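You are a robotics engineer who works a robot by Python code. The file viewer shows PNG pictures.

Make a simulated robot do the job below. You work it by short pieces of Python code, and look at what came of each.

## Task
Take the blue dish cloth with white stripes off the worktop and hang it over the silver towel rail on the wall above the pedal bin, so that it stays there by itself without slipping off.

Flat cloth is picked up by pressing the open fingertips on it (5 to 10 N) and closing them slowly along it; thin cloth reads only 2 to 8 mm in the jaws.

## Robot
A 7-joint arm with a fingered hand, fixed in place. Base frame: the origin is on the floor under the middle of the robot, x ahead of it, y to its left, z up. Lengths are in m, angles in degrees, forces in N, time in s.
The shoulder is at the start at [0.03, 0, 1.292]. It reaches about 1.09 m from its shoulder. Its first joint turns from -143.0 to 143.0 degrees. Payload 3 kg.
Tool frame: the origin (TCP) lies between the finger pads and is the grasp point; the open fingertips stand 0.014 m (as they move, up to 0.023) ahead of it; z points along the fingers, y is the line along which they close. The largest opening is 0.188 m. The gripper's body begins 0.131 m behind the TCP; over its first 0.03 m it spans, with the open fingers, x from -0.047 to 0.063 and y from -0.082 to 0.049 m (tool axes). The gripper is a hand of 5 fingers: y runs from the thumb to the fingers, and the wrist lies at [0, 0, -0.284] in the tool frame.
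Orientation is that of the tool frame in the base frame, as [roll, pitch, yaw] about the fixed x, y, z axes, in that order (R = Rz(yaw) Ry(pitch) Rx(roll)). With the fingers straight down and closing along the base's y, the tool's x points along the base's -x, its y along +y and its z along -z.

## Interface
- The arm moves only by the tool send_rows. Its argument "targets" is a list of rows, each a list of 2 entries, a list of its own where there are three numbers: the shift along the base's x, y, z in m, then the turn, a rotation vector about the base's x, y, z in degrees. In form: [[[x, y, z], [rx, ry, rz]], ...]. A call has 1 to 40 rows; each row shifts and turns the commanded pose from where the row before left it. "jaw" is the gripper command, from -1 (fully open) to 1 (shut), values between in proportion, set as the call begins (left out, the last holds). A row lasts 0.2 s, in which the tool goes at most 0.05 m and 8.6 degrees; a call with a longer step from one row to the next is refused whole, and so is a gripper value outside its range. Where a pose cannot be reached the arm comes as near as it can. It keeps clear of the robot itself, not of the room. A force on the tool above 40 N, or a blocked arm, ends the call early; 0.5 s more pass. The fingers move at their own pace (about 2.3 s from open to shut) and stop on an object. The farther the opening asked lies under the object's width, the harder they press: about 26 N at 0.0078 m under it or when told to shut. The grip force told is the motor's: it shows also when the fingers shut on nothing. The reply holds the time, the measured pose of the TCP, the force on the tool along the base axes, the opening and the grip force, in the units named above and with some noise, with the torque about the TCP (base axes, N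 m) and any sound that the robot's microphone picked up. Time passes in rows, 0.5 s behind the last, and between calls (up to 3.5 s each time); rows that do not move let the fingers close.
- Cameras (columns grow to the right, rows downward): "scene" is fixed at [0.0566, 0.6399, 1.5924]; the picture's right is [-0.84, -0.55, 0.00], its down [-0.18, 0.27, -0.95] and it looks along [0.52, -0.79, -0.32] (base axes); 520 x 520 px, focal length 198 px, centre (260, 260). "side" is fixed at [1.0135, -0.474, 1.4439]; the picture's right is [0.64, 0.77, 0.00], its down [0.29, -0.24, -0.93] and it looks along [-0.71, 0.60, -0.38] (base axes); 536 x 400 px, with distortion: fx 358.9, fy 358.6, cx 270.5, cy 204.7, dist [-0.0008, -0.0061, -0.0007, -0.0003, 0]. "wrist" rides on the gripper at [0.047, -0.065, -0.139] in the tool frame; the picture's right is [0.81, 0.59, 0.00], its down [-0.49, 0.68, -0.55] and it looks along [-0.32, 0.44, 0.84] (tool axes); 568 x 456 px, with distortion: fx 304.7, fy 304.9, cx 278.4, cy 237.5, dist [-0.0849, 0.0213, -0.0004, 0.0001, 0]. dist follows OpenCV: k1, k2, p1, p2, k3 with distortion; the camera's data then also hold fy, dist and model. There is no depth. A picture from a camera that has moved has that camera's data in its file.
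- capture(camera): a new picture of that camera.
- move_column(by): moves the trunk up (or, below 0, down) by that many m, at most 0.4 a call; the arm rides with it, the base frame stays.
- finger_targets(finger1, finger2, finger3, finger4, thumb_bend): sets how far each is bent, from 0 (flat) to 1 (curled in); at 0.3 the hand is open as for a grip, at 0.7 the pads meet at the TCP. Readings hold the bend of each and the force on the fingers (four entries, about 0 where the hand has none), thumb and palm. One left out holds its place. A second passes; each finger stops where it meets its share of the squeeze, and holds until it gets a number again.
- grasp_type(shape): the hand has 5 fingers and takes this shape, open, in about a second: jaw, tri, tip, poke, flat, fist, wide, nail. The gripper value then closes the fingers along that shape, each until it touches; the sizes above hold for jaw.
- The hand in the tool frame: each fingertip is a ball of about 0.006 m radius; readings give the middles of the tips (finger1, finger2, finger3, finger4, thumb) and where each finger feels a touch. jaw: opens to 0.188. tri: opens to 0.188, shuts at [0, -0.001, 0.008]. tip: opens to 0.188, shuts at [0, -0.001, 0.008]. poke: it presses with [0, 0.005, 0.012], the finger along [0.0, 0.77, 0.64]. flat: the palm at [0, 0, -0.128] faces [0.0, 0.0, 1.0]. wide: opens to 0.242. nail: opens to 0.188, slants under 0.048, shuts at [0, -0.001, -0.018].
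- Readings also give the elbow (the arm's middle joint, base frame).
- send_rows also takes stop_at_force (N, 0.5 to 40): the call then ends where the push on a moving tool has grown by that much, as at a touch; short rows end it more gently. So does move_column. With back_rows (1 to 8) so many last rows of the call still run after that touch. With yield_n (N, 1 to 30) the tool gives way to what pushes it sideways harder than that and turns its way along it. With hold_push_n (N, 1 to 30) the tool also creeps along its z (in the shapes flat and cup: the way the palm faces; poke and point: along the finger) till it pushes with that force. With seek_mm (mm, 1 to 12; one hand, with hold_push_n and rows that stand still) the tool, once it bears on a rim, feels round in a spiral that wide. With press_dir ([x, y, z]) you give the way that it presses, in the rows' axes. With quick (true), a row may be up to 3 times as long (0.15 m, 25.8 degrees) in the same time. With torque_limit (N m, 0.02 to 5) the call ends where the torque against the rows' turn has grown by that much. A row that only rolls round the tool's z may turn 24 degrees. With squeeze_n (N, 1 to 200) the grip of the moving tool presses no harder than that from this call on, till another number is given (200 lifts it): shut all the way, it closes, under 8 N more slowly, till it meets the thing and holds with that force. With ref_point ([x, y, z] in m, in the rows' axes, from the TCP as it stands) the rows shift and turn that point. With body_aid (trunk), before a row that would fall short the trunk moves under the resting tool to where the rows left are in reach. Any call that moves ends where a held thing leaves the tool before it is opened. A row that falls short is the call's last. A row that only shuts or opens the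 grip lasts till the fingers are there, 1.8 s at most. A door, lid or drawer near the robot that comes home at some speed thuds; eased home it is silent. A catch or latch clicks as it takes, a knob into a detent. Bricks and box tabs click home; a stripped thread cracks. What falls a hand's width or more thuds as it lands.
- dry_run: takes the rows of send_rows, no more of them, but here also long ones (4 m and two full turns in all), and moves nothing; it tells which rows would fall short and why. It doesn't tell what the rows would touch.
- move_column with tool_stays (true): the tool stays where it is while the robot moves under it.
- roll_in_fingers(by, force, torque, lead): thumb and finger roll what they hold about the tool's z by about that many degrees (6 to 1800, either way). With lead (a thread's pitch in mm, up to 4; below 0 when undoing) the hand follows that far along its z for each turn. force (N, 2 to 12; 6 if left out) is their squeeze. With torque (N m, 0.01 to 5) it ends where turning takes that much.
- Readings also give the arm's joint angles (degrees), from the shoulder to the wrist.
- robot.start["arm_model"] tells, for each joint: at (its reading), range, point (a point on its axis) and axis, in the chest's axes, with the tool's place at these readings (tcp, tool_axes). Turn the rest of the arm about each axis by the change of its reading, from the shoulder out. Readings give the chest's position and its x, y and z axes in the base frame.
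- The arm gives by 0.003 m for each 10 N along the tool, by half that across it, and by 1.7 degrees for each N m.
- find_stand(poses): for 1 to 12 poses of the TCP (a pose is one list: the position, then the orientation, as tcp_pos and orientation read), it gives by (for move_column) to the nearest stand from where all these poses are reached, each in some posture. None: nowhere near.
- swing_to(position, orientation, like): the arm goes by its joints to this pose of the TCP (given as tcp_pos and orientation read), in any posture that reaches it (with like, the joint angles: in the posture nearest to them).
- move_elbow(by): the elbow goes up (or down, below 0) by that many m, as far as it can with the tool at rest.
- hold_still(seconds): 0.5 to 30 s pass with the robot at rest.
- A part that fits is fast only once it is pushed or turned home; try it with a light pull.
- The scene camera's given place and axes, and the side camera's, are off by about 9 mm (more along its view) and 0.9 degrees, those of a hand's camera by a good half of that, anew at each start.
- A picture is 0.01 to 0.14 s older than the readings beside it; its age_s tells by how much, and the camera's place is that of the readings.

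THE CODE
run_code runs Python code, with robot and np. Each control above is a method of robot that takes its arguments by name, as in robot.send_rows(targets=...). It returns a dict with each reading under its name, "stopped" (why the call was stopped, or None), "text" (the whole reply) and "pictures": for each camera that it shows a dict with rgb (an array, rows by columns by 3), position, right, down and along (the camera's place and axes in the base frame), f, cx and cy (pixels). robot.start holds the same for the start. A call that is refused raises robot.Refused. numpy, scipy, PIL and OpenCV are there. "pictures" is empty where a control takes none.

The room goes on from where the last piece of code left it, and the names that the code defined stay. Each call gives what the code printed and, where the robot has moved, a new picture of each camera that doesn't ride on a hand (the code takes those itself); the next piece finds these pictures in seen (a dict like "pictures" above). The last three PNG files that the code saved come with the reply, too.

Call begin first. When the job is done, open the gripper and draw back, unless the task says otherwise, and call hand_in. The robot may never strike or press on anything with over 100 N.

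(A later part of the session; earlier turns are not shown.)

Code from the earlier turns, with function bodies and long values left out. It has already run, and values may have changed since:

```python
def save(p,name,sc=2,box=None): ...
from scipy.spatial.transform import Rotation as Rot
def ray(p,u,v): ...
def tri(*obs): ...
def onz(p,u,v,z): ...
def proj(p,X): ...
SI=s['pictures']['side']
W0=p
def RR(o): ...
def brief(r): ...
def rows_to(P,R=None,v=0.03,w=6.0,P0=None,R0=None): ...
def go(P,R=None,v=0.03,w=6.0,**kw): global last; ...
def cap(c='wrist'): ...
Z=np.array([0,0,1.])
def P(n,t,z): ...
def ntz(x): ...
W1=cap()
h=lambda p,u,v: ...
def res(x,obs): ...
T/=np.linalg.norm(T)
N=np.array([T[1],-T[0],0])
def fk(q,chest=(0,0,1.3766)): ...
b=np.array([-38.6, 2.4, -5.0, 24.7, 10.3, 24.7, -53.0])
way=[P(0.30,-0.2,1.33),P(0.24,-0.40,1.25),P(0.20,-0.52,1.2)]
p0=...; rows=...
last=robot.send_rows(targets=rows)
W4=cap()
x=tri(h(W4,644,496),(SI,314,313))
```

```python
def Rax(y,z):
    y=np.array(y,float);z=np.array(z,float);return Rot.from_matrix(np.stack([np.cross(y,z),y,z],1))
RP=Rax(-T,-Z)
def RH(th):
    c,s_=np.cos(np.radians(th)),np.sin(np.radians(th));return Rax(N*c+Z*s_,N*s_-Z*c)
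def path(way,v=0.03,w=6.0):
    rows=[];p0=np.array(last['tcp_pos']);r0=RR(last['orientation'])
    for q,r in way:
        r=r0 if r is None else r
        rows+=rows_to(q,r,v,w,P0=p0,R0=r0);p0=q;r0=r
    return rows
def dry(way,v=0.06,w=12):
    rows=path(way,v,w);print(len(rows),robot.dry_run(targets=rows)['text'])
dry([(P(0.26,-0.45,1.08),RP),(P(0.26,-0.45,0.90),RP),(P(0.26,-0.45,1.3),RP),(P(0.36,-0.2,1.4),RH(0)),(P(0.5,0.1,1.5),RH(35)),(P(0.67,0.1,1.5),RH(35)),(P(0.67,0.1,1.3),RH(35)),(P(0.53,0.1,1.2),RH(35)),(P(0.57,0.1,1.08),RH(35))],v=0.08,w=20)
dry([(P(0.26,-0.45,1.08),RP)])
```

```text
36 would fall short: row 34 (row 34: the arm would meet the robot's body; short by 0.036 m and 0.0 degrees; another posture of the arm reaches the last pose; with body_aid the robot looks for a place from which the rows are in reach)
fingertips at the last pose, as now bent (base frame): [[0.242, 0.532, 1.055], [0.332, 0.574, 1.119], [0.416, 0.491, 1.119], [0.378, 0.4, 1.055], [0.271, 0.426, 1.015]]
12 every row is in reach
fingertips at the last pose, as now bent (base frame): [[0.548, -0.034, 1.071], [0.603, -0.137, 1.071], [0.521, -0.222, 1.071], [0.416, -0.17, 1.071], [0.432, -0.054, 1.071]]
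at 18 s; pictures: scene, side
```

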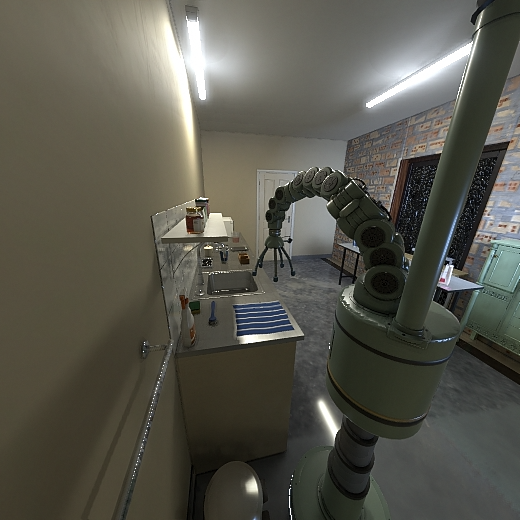

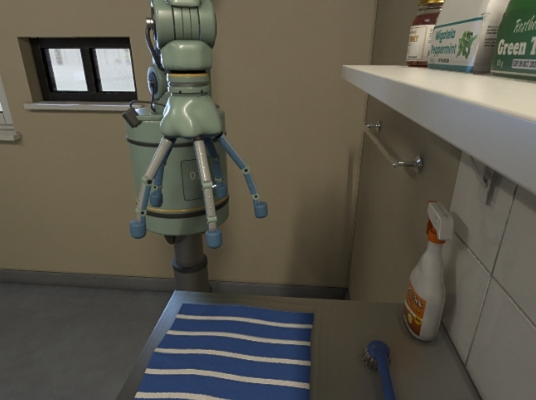

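```python
go(P(0.26,-0.45,1.08),RP,w=8)
still=lambda n:[[[0,0,0],[0,0,0]]]*n
for j in(0.0,0.25,0.5,1.0):
    last=robot.send_rows(targets=still(6),jaw=j);print(j,last['width'],last['grasp_force'],last['fingertips'])
    if j==0.25: W5=cap();save(W5,'w5.png')
save(cap(),'w6.png')
dry([(P(0.26,-0.45,1.3),RP),(P(0.36,-0.2,1.4),RH(0)),(P(0.5,0.1,1.5),RH(35)),(P(0.67,0.1,1.5),RH(35)),(P(0.67,0.1,1.45),RH(35)),(P(0.53,0.1,1.38),RH(35)),(P(0.57,0.1,1.28),RH(35))],v=0.08,w=20)
```

```text
{'stopped': None, 'clock': 21.5, 'tcp_pos': [0.5042, -0.1234, 1.0791], 'orientation': [-179.7, 0.1, 46.0], 'contact_force': [0.5, 0.0, 0.2], 'width': 0.1882, 'grasp_force': 0.1, 'joint angles': [10.1, 18.1, 4.7, 21.3, -8.5, 13.6, 32.7], 'elbow': [0.3903, -0.1016, 1.5695], 'finger forces': [0.0, 0.1, 0.0, 0.0, 0.0, 0.1]}
0.0 0.0936 0.0 [[0.0504, -0.0166, 0.0077], [0.0318, 0.0433, 0.0071], [-0.0313, 0.0431, 0.0072], [-0.0503, -0.0165, 0.0082], [0.0001, -0.0528, 0.0083]]
0.25 0.0702 0.1 [[0.0394, -0.0129, 0.0069], [0.0238, 0.0325, 0.0071], [-0.0239, 0.0323, 0.0072], [-0.039, -0.013, 0.0066], [-0.0001, -0.0416, 0.0077]]
0.5 0.048 0.2 [[0.028, -0.0089, 0.007], [0.0169, 0.0239, 0.0072], [-0.0169, 0.024, 0.0085], [-0.0282, -0.0093, 0.0071], [-0.0003, -0.0301, 0.0071]]
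1.0 0.0001 26.2 [[0.0064, -0.002, 0.0078], [0.003, 0.0048, 0.0095], [-0.0031, 0.0043, 0.0092], [-0.0064, -0.002, 0.008], [0.0, -0.0015, 0.0055]]
21 every row is in reach
fingertips at the last pose, as now bent (base frame): [[0.322, 0.486, 1.272], [0.328, 0.488, 1.276], [0.333, 0.483, 1.275], [0.331, 0.477, 1.272], [0.326, 0.481, 1.274]]
at 31 s; pictures: scene, side, w5.png, w6.png
```

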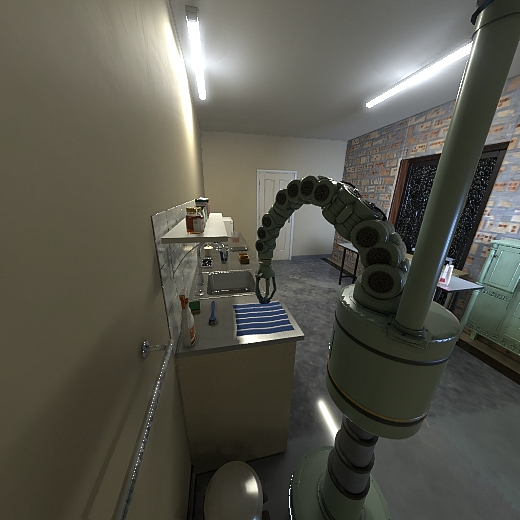

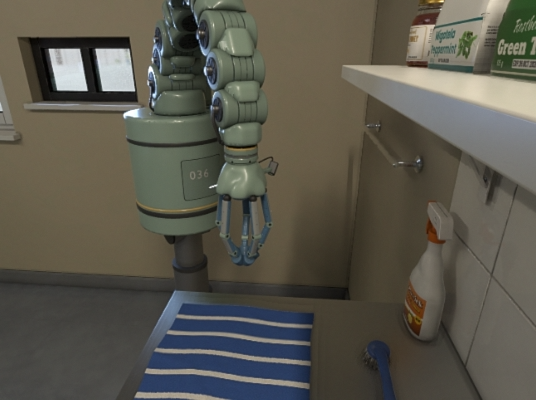

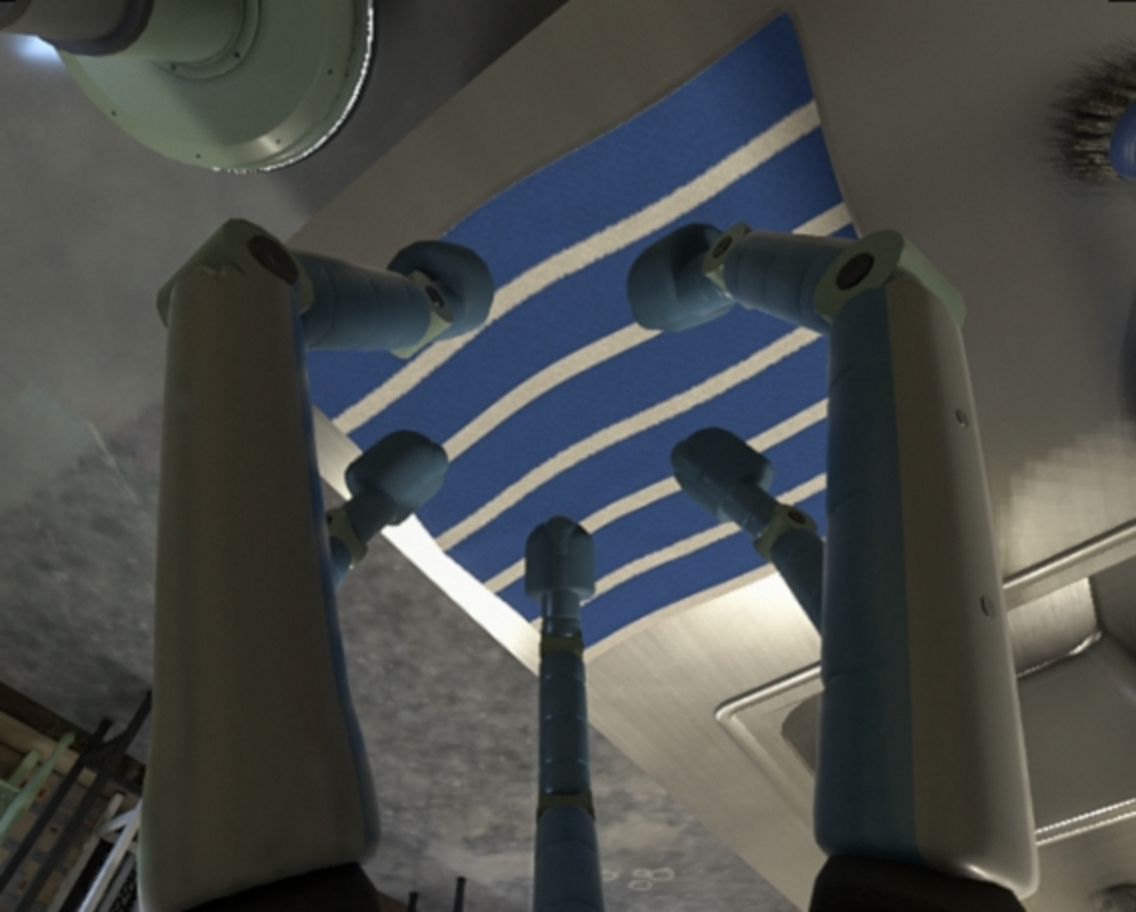

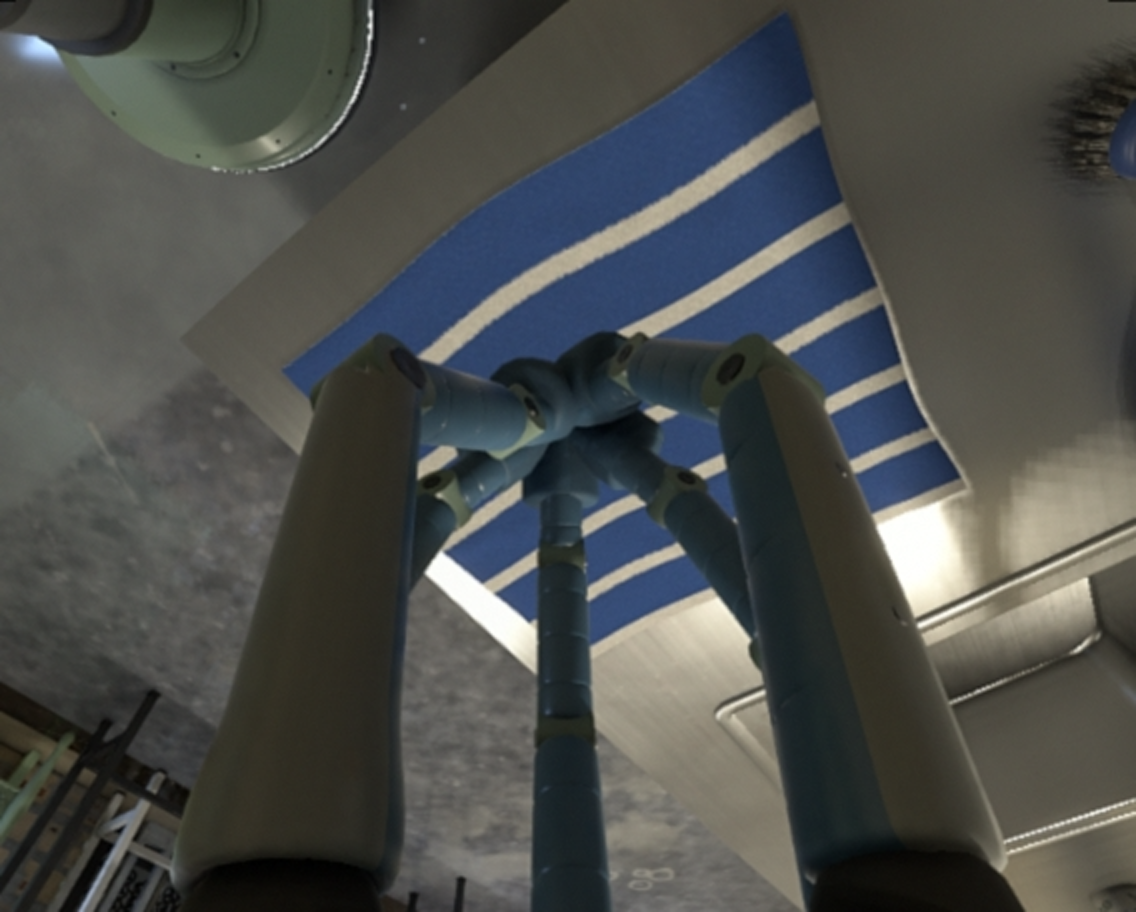

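```python
for a_,b_ in[((644,496),(786,12)),((764,113),(283,371)),((292,451),(971,491))]:
    x=tri(h(W4,*a_),h(W5,*b_));print(ntz(x[0]),x[1])
for q in[(786,12),(680,92),(560,157),(480,207),(400,275),(283,371)]:print(ntz(onz(*h(W5,*q),0.907)))
last=robot.send_rows(targets=still(6),jaw=0.35);print(last['width'],last['fingertips'])
go(P(0.26,-0.455,0.95),RP,v=0.02)
robot.hold_still(seconds=0.5)
W7=cap();save(W7,'w.png')
```

```text
[ 0.4074 -0.4146  0.904 ] [0.0024, 0.0024]
[ 0.1101 -0.4025  0.9094] [0.0029, 0.0029]
[ 0.4026 -0.7158  0.9036] [0.0037, 0.0037]
[ 0.4046 -0.4126  0.907 ]
[ 0.3523 -0.4131  0.907 ]
[ 0.2935 -0.4041  0.907 ]
[ 0.2497 -0.3995  0.907 ]
[ 0.1962 -0.4007  0.907 ]
[ 0.1067 -0.4002  0.907 ]
0.0614 [[0.035, -0.0118, 0.0071], [0.0205, 0.029, 0.0079], [-0.0213, 0.0298, 0.0081], [-0.0344, -0.0114, 0.0088], [-0.0003, -0.0373, 0.0067]]
{'stopped': None, 'clock': 35.3, 'tcp_pos': [0.5064, -0.1291, 0.9499], 'orientation': [180.0, -0.2, 45.7], 'contact_force': [0.0, 0.0, -0.1], 'width': 0.0614, 'grasp_force': 0.0, 'joint angles': [8.5, 24.7, 6.1, 19.2, -6.7, 9.7, 29.9], 'elbow': [0.4225, -0.1088, 1.4507], 'finger forces': [0.1, 0.1, 0.1, 0.0, 0.0, 0.0]}
at 36 s; pictures: scene, side, w.png
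```

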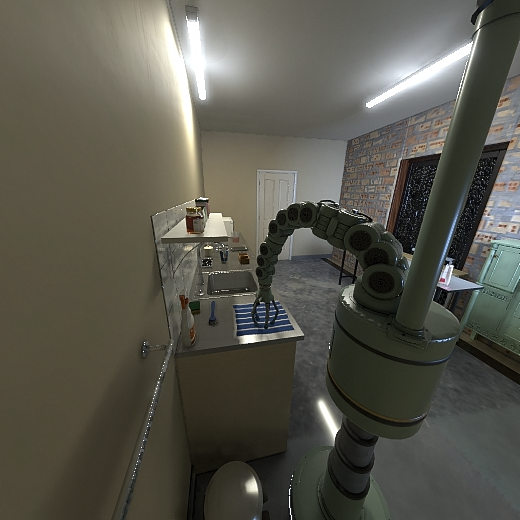

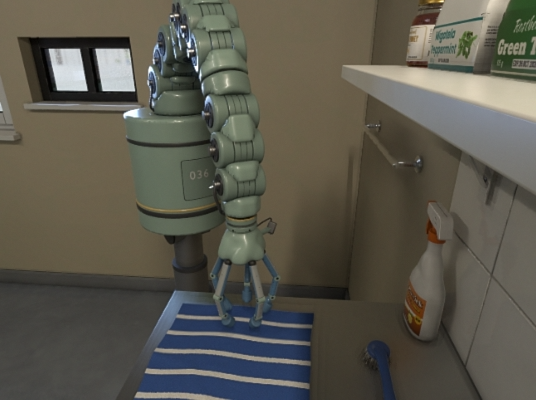

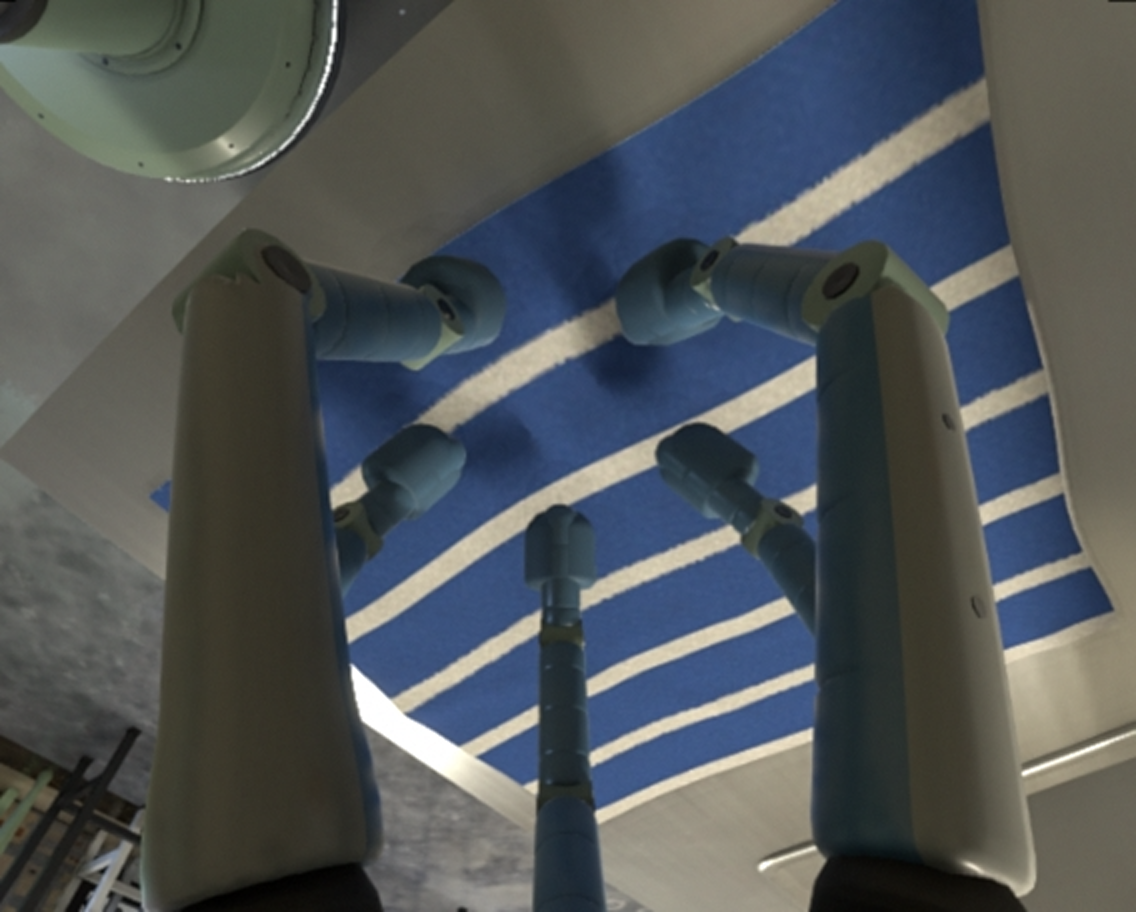

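```python
go(P(0.257,-0.447,0.935),RP,v=0.01)
last=robot.send_rows(targets=[[[0,0,-0.002],[0,0,0]]]*15,stop_at_force=4);brief(last)
r=robot.hold_still(seconds=0.5);print(r['text']);last=r
save(cap(),'w.png')
```

```text
{'stopped': None, 'clock': 36.6, 'tcp_pos': [0.5012, -0.1244, 0.9351], 'orientation': [180.0, -0.1, 46.2], 'contact_force': [0.0, 0.6, 0.0], 'width': 0.0614, 'grasp_force': 0.1, 'joint angles': [8.3, 25.2, 6.1, 19.3, -6.5, 8.9, 29.5], 'elbow': [0.4223, -0.1051, 1.4416], 'finger forces': [0.0, 0.0, 0.0, 0.0, 0.0, 0.0]}
{'stopped': "stopped in row 7: the force on the tool changed by as much as was asked; the commanded pose now lies on the row's line, as far along as the tool got", 'clock': 38.6, 'tcp_pos': [0.5023, -0.1246, 0.9251], 'orientation': [180.0, -0.1, 46.2], 'contact_force': [0.5, -0.7, 1.8], 'width': 0.0615, 'grasp_force': 0.1, 'joint angles': [8.0, 25.8, 6.3, 19.0, -6.0, 8.8, 29.0], 'elbow': [0.4251, -0.1057, 1.4303], 'finger forces': [0.0, 0.0, 0.0, 0.0, 0.0, 0.1]}
clock: 39.1
tcp_pos: [0.5022, -0.1246, 0.9252]
orientation: [180.0, -0.1, 46.2]
contact_force: [0.2, 0.6, 0.5]
mean force: [0.03, -0.26, 0.57]
moment: [-0.03, 0.02, 0.01]
width: 0.0615
grasp_force: 0.1
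shape: jaw
bend: [0.57, 0.57, 0.57, 0.57, 0.57]
finger forces: [0.1, 0.0, 0.0, 0.1, 0.0, 0.0]
fingertips: [[0.035, -0.0118, 0.0071], [0.0205, 0.029, 0.0079], [-0.0213, 0.0298, 0.0081], [-0.0354, -0.0106, 0.0085], [-0.0003, -0.0373, 0.0067]]
joint angles: [8.0, 25.8, 6.3, 19.0, -6.0, 8.8, 29.0]
elbow: [0.4251, -0.1057, 1.4303]
trunk travel left (down, up): [-0.399, 0.091]
chest position: [0.0009, -0.0, 1.3758]
chest axes: [[1.0, 0.0, 0.0], [0.0, 1.0, 0.0], [0.0, 0.0, 1.0]]
stops so far: 1
at 39 s; pictures: scene, side, w.png
```

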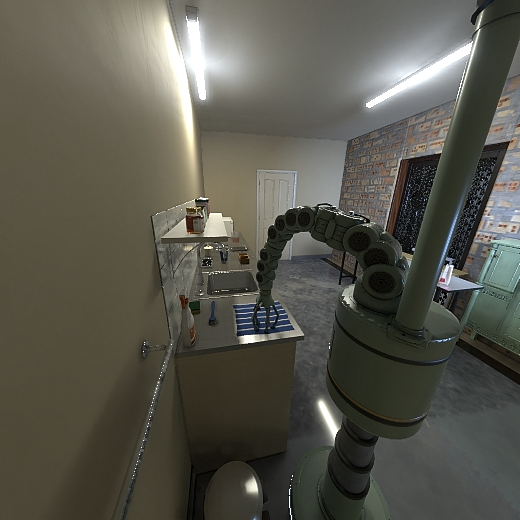

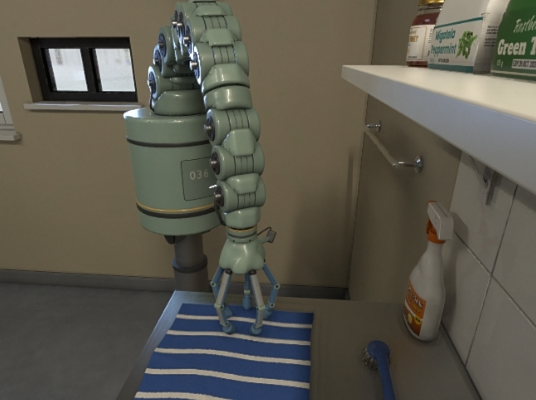

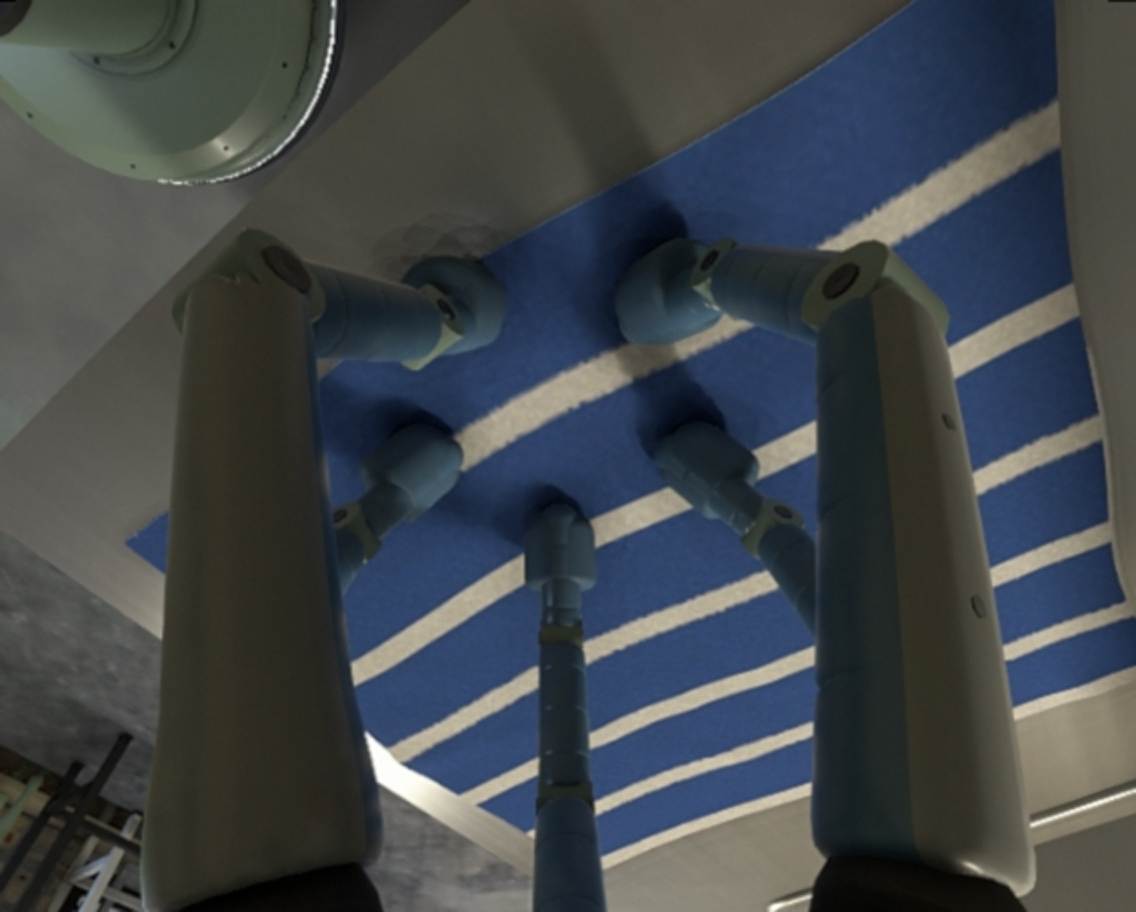

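```python
last=robot.send_rows(targets=still(6),hold_push_n=7);brief(last)
for j in(0.45,0.55,0.65,0.75,0.85,1.0):
    last=robot.send_rows(targets=still(3 if j<1 else 6),hold_push_n=7,jaw=j)
    print(j,last['stopped'],last['tcp_pos'],last['contact_force'],last['width'],last['grasp_force'],last['finger forces'])
print(last['text'])
save(cap(),'w.png')
```

```text
{'stopped': None, 'clock': 40.5, 'tcp_pos': [0.5022, -0.1248, 0.925], 'orientation': [-179.9, -0.1, 46.2], 'contact_force': [-1.0, 0.2, 8.1], 'width': 0.0601, 'grasp_force': 0.1, 'joint angles': [7.9, 25.9, 6.4, 18.9, -5.7, 8.9, 28.6], 'elbow': [0.4226, -0.1058, 1.4292], 'finger forces': [0.0, 0.0, 0.1, 0.0, 0.0, 0.0]}
0.45 stopped in row 3: the held thing left the tool; the commanded pose is now the measured one [0.5012, -0.1259, 0.9247] [0.0, -0.9, 4.7] 0.0527 0.0 [0.0, 0.0, 0.1, 0.1, 0.1, 0.0]
0.55 None [0.5022, -0.1245, 0.9217] [-0.1, 0.0, 1.2] 0.025 3.6 [0.0, 0.0, 0.0, 0.0, 0.1, 0.0]
0.65 None [0.502, -0.1245, 0.9219] [0.5, 0.9, 0.9] 0.0311 6.0 [0.0, 0.0, 0.1, 0.0, 0.0, 0.1]
0.75 None [0.5024, -0.1264, 0.9238] [0.3, 0.4, 9.6] 0.0191 0.6 [0.1, 0.0, 0.0, 0.0, 0.1, 0.1]
0.85 None [0.5023, -0.1261, 0.9237] [-0.4, 0.8, 8.9] 0.0146 4.5 [0.1, 0.0, 0.0, 0.1, 0.1, 0.0]
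1.0 None [0.5022, -0.1265, 0.9234] [-0.8, -0.6, 7.5] 0.0126 25.8 [0.0, 0.1, 0.0, 0.0, 0.1, 0.0]
clock: 49.1
tcp_pos: [0.5022, -0.1265, 0.9234]
orientation: [180.0, -0.2, 46.2]
contact_force: [-0.8, -0.6, 7.5]
mean force: [-0.54, -0.22, 6.49]
moment: [-0.01, -0.03, 0.02]
width: 0.0126
grasp_force: 25.8
shape: jaw
bend: [0.71, 0.7, 0.7, 0.72, 0.68]
finger forces: [0.0, 0.1, 0.0, 0.0, 0.1, 0.0]
fingertips: [[0.0028, -0.0013, 0.0043], [0.0039, 0.0062, 0.0052], [-0.0048, 0.0059, 0.0054], [-0.0012, -0.0006, 0.0026], [0.0004, -0.0039, 0.0039]]
joint angles: [7.9, 25.9, 6.3, 18.9, -5.8, 8.8, 28.7]
elbow: [0.4209, -0.1054, 1.428]
joints allow a turn about the tool's z of: [160.0, -200.0]
trunk travel left (down, up): [-0.399, 0.091]
chest position: [0.0004, 0.0001, 1.3758]
chest axes: [[1.0, 0.0, 0.0004], [0.0, 1.0, -0.0001], [-0.0004, 0.0001, 1.0]]
stops so far: 1
at 49 s; pictures: scene, side, w.png
```

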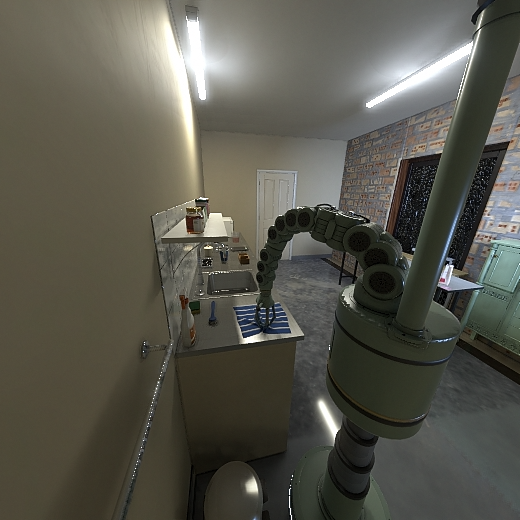

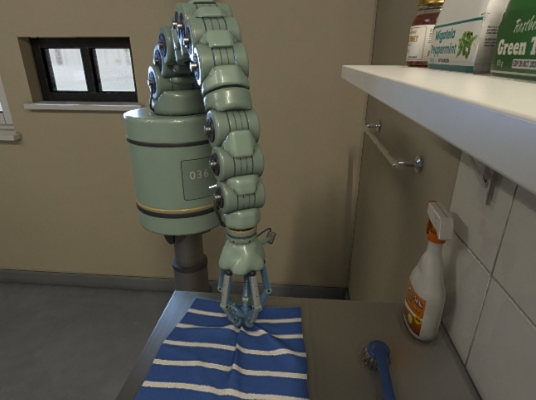

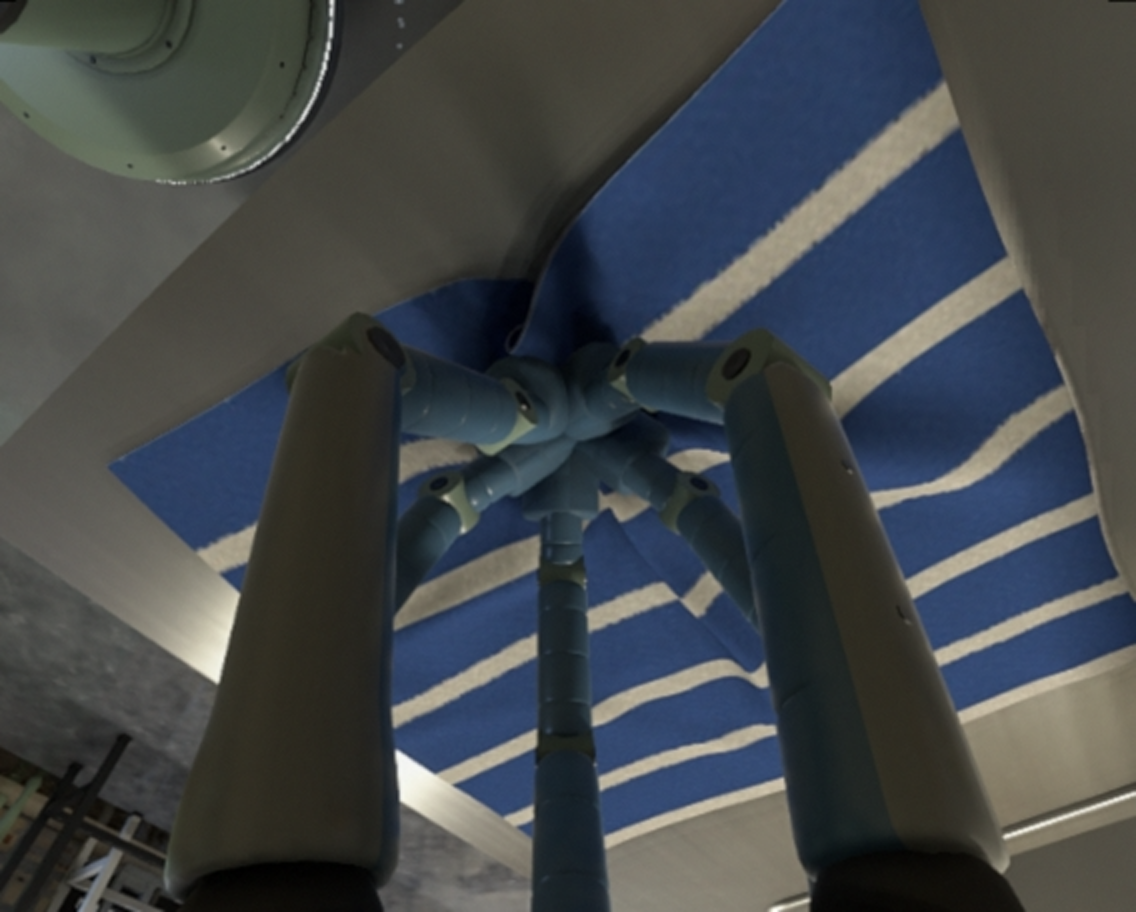

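```python
go(np.array(last['tcp_pos'])+[0,0,0.02],RP,v=0.004)
if not last['stopped']: go(P(0.257,-0.46,1.01),RP,v=0.01)
save(cap(),'w.png')
```

```text
{'stopped': None, 'clock': 50.6, 'tcp_pos': [0.5006, -0.1258, 0.9407], 'orientation': [180.0, -0.1, 46.2], 'contact_force': [-0.6, 0.3, 0.1], 'width': 0.0126, 'grasp_force': 25.9, 'joint angles': [8.5, 24.9, 6.0, 19.5, -6.8, 9.0, 29.7], 'elbow': [0.4198, -0.1035, 1.4431], 'finger forces': [0.0, 0.0, 0.1, 0.1, 0.1, 0.0]}
{'stopped': 'stopped in row 5: the held thing left the tool; the commanded pose is now the measured one', 'clock': 51.9, 'tcp_pos': [0.5028, -0.1278, 0.9675], 'orientation': [179.9, 0.3, 45.7], 'contact_force': [1.1, -0.1, 0.6], 'width': 0.0057, 'grasp_force': 0.0, 'joint angles': [9.4, 23.6, 5.3, 19.9, -7.7, 9.8, 31.6], 'elbow': [0.4169, -0.1089, 1.4686], 'finger forces': [0.1, 0.0, 0.0, 0.0, 0.0, 0.1]}
at 52 s; pictures: scene, side, w.png
```

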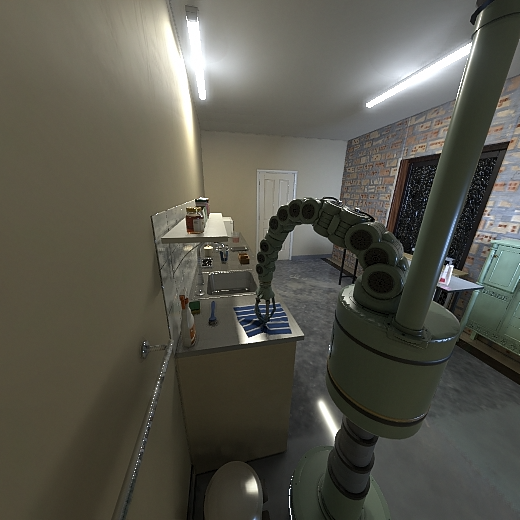

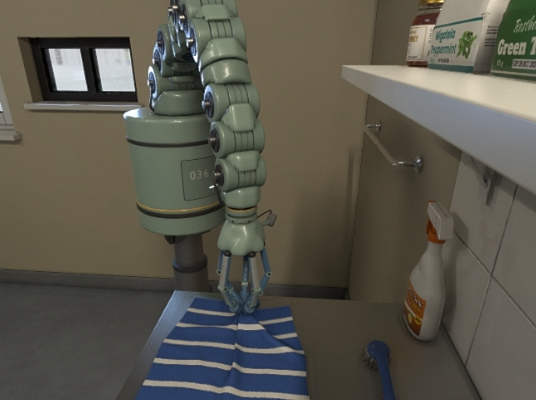

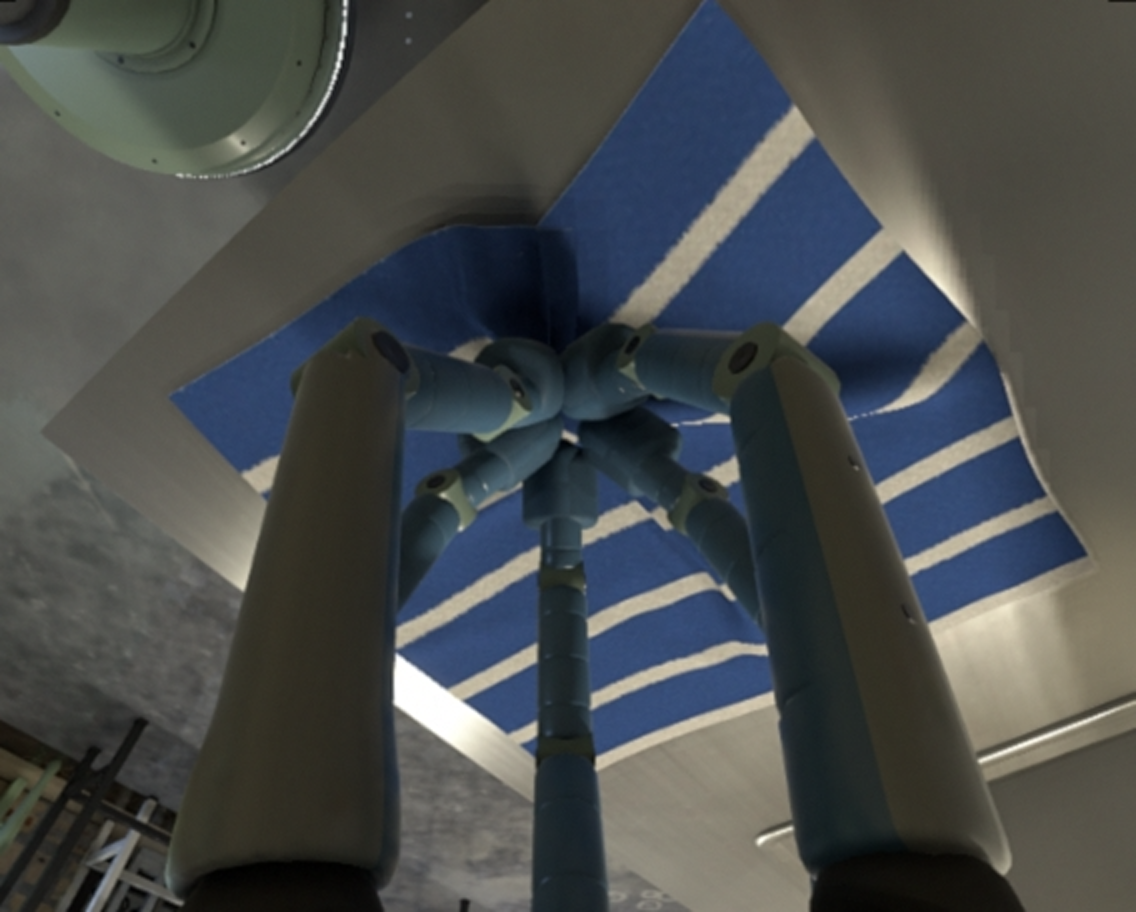

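```python
last=robot.hold_still(seconds=1);print(last['text'])
save(cap(),'w.png');save(cap('side'),'si.png',5,(140,240,340,400));save(cap('scene'),'sc.png',8,(215,270,315,360))
```

```text
clock: 53.2
tcp_pos: [0.5042, -0.1287, 0.9672]
orientation: [179.9, 0.3, 45.7]
contact_force: [1.2, -1.0, 0.1]
mean force: [0.09, 0.1, 0.14]
moment: [0.0, -0.01, 0.03]
width: 0.0
grasp_force: 26.1
shape: jaw
bend: [0.7, 0.7, 0.7, 0.71, 0.7]
finger forces: [0.1, 0.0, 0.0, 0.1, 0.0, 0.1]
fingertips: [[0.0068, -0.002, 0.0059], [0.0037, 0.0046, 0.0058], [-0.0038, 0.0049, 0.0052], [-0.0014, 0.0, 0.0069], [0.0007, -0.0044, 0.0069]]
joint angles: [9.4, 23.6, 5.3, 19.9, -7.7, 9.8, 31.5]
elbow: [0.4203, -0.1066, 1.4676]
trunk travel left (down, up): [-0.399, 0.091]
chest position: [0.0009, -0.0, 1.3758]
chest axes: [[1.0, 0.0, 0.0], [0.0, 1.0, 0.0], [0.0, 0.0, 1.0]]
stops so far: 1
at 53 s; pictures: scene, side, w.png, si.png, sc.png
```

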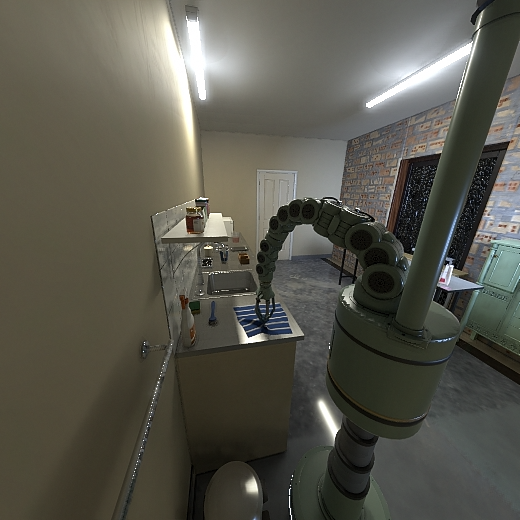

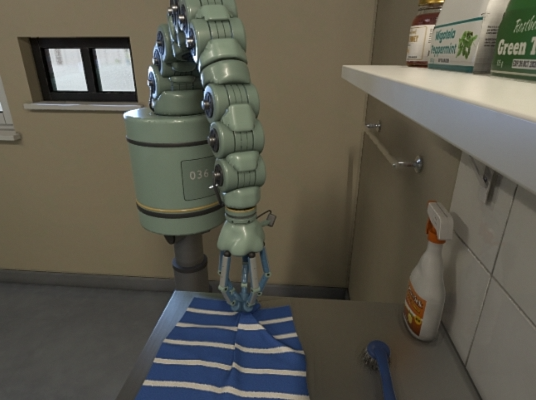

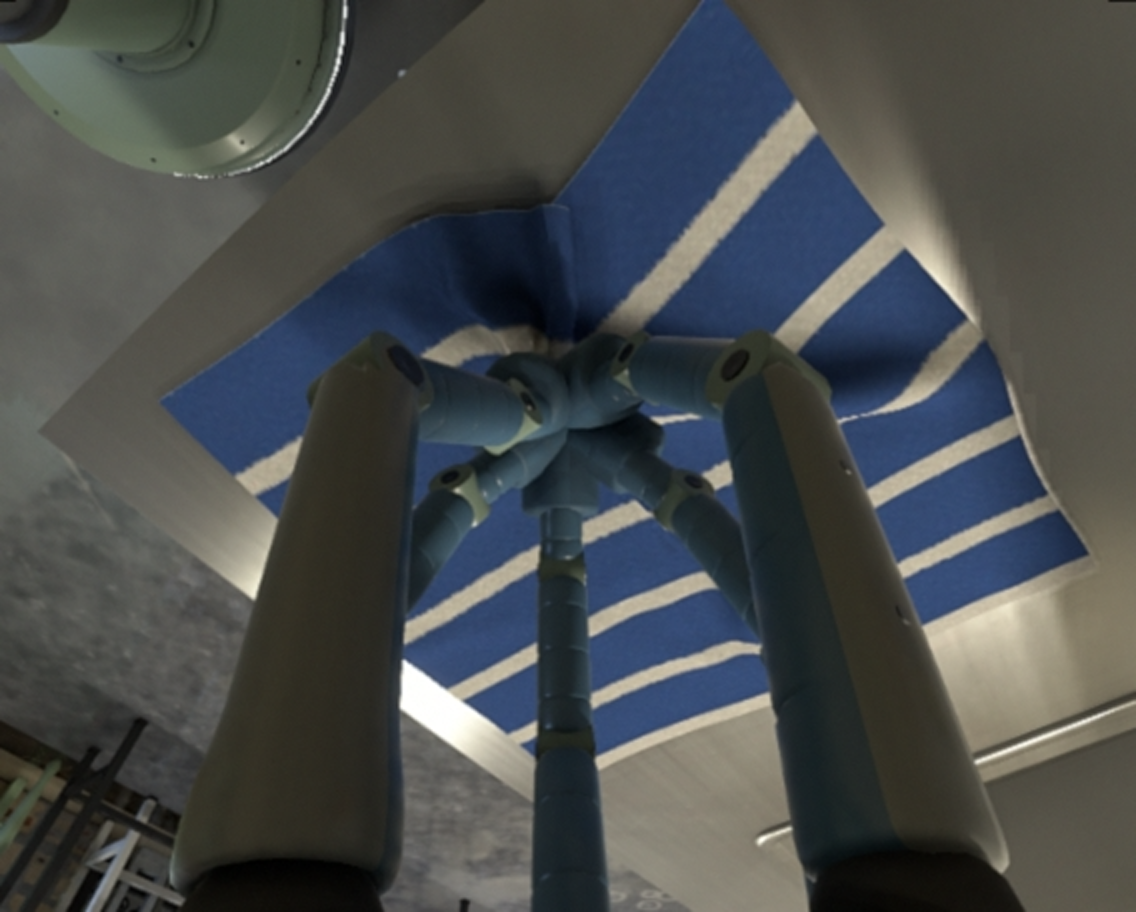

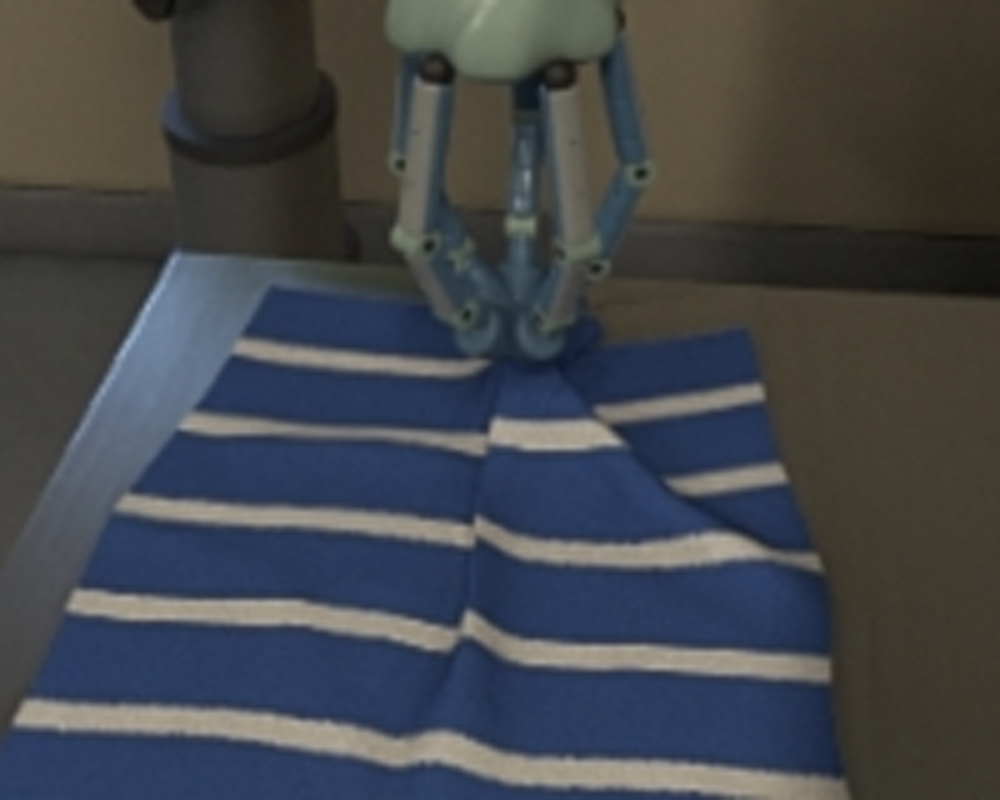

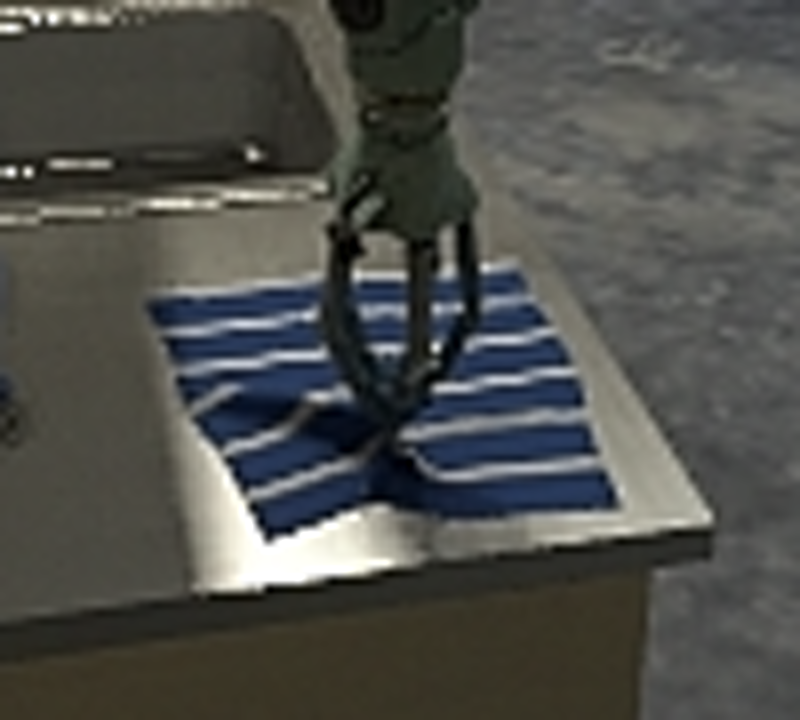

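```python
last=robot.send_rows(targets=still(3),jaw=0.5)
go(P(0.257,-0.45,1.04),RP,v=0.015)
last=robot.grasp_type(shape='tip');print(last['text'])
robot.hold_still(seconds=0.5)
W8=cap();save(W8,'w8.png')
for j in(0.3,0.7,1.0):
    last=robot.send_rows(targets=still(6),jaw=j);print(j,last['width'],last['grasp_force'],last['bend'],last['fingertips'])
save(cap(),'w.png');save(cap('side'),'si.png',4,(120,200,360,400))
```

```text
{'stopped': None, 'clock': 56.2, 'tcp_pos': [0.501, -0.1289, 1.0411], 'orientation': [179.9, -0.1, 45.6], 'contact_force': [-0.6, -0.6, -0.2], 'width': 0.0473, 'grasp_force': 0.1, 'joint angles': [10.8, 19.8, 4.7, 21.5, -8.5, 11.6, 32.4], 'elbow': [0.3974, -0.1052, 1.5345], 'finger forces': [0.1, 0.0, 0.0, 0.1, 0.0, 0.1]}
clock: 57.1
tcp_pos: [0.5014, -0.1288, 1.0414]
orientation: [179.8, -0.2, 45.7]
contact_force: [0.1, 0.1, 1.4]
moment: [-0.03, 0.03, 0.02]
width: 0.1782
grasp_force: 0.1
shape: tip
bend: [0.05, 0.3, 0.31, 0.05, 0.32]
finger forces: [0.0, 0.0, 0.1, 0.0, 0.0, 0.1]
fingertips: [[0.129, -0.0418, -0.0099], [0.0584, 0.0805, 0.0082], [-0.0585, 0.0802, 0.0082], [-0.1293, -0.0421, -0.0099], [-0.0001, -0.0998, 0.0081]]
joint angles: [10.8, 19.7, 4.8, 21.5, -8.5, 11.5, 32.2]
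elbow: [0.4008, -0.1073, 1.534]
trunk travel left (down, up): [-0.399, 0.091]
chest position: [0.0009, -0.0, 1.3758]
chest axes: [[1.0, 0.0, 0.0], [0.0, 1.0, 0.0], [0.0, 0.0, 1.0]]
stops so far: 1
0.3 0.0656 0.0 [0.0, 0.56, 0.56, 0.0, 0.56] [[0.1369, -0.0448, -0.0172], [0.0229, 0.031, 0.0085], [-0.0228, 0.0319, 0.0077], [-0.1395, -0.0446, -0.0186], [-0.0003, -0.0396, 0.0089]]
0.7 0.0276 0.1 [0.0, 0.64, 0.64, 0.0, 0.64] [[0.1364, -0.0439, -0.016], [0.0126, 0.0169, 0.0083], [-0.0113, 0.0172, 0.0083], [-0.1374, -0.0456, -0.0171], [0.0, -0.0207, 0.0075]]
1.0 0.0 26.2 [0.13, 0.69, 0.69, 0.12, 0.71] [[0.1179, -0.0385, -0.0021], [0.0042, 0.0058, 0.0086], [-0.0049, 0.0043, 0.009], [-0.1194, -0.0393, -0.0025], [0.0001, 0.0019, 0.0048]]
at 66 s; pictures: scene, side, w8.png, w.png, si.png
```

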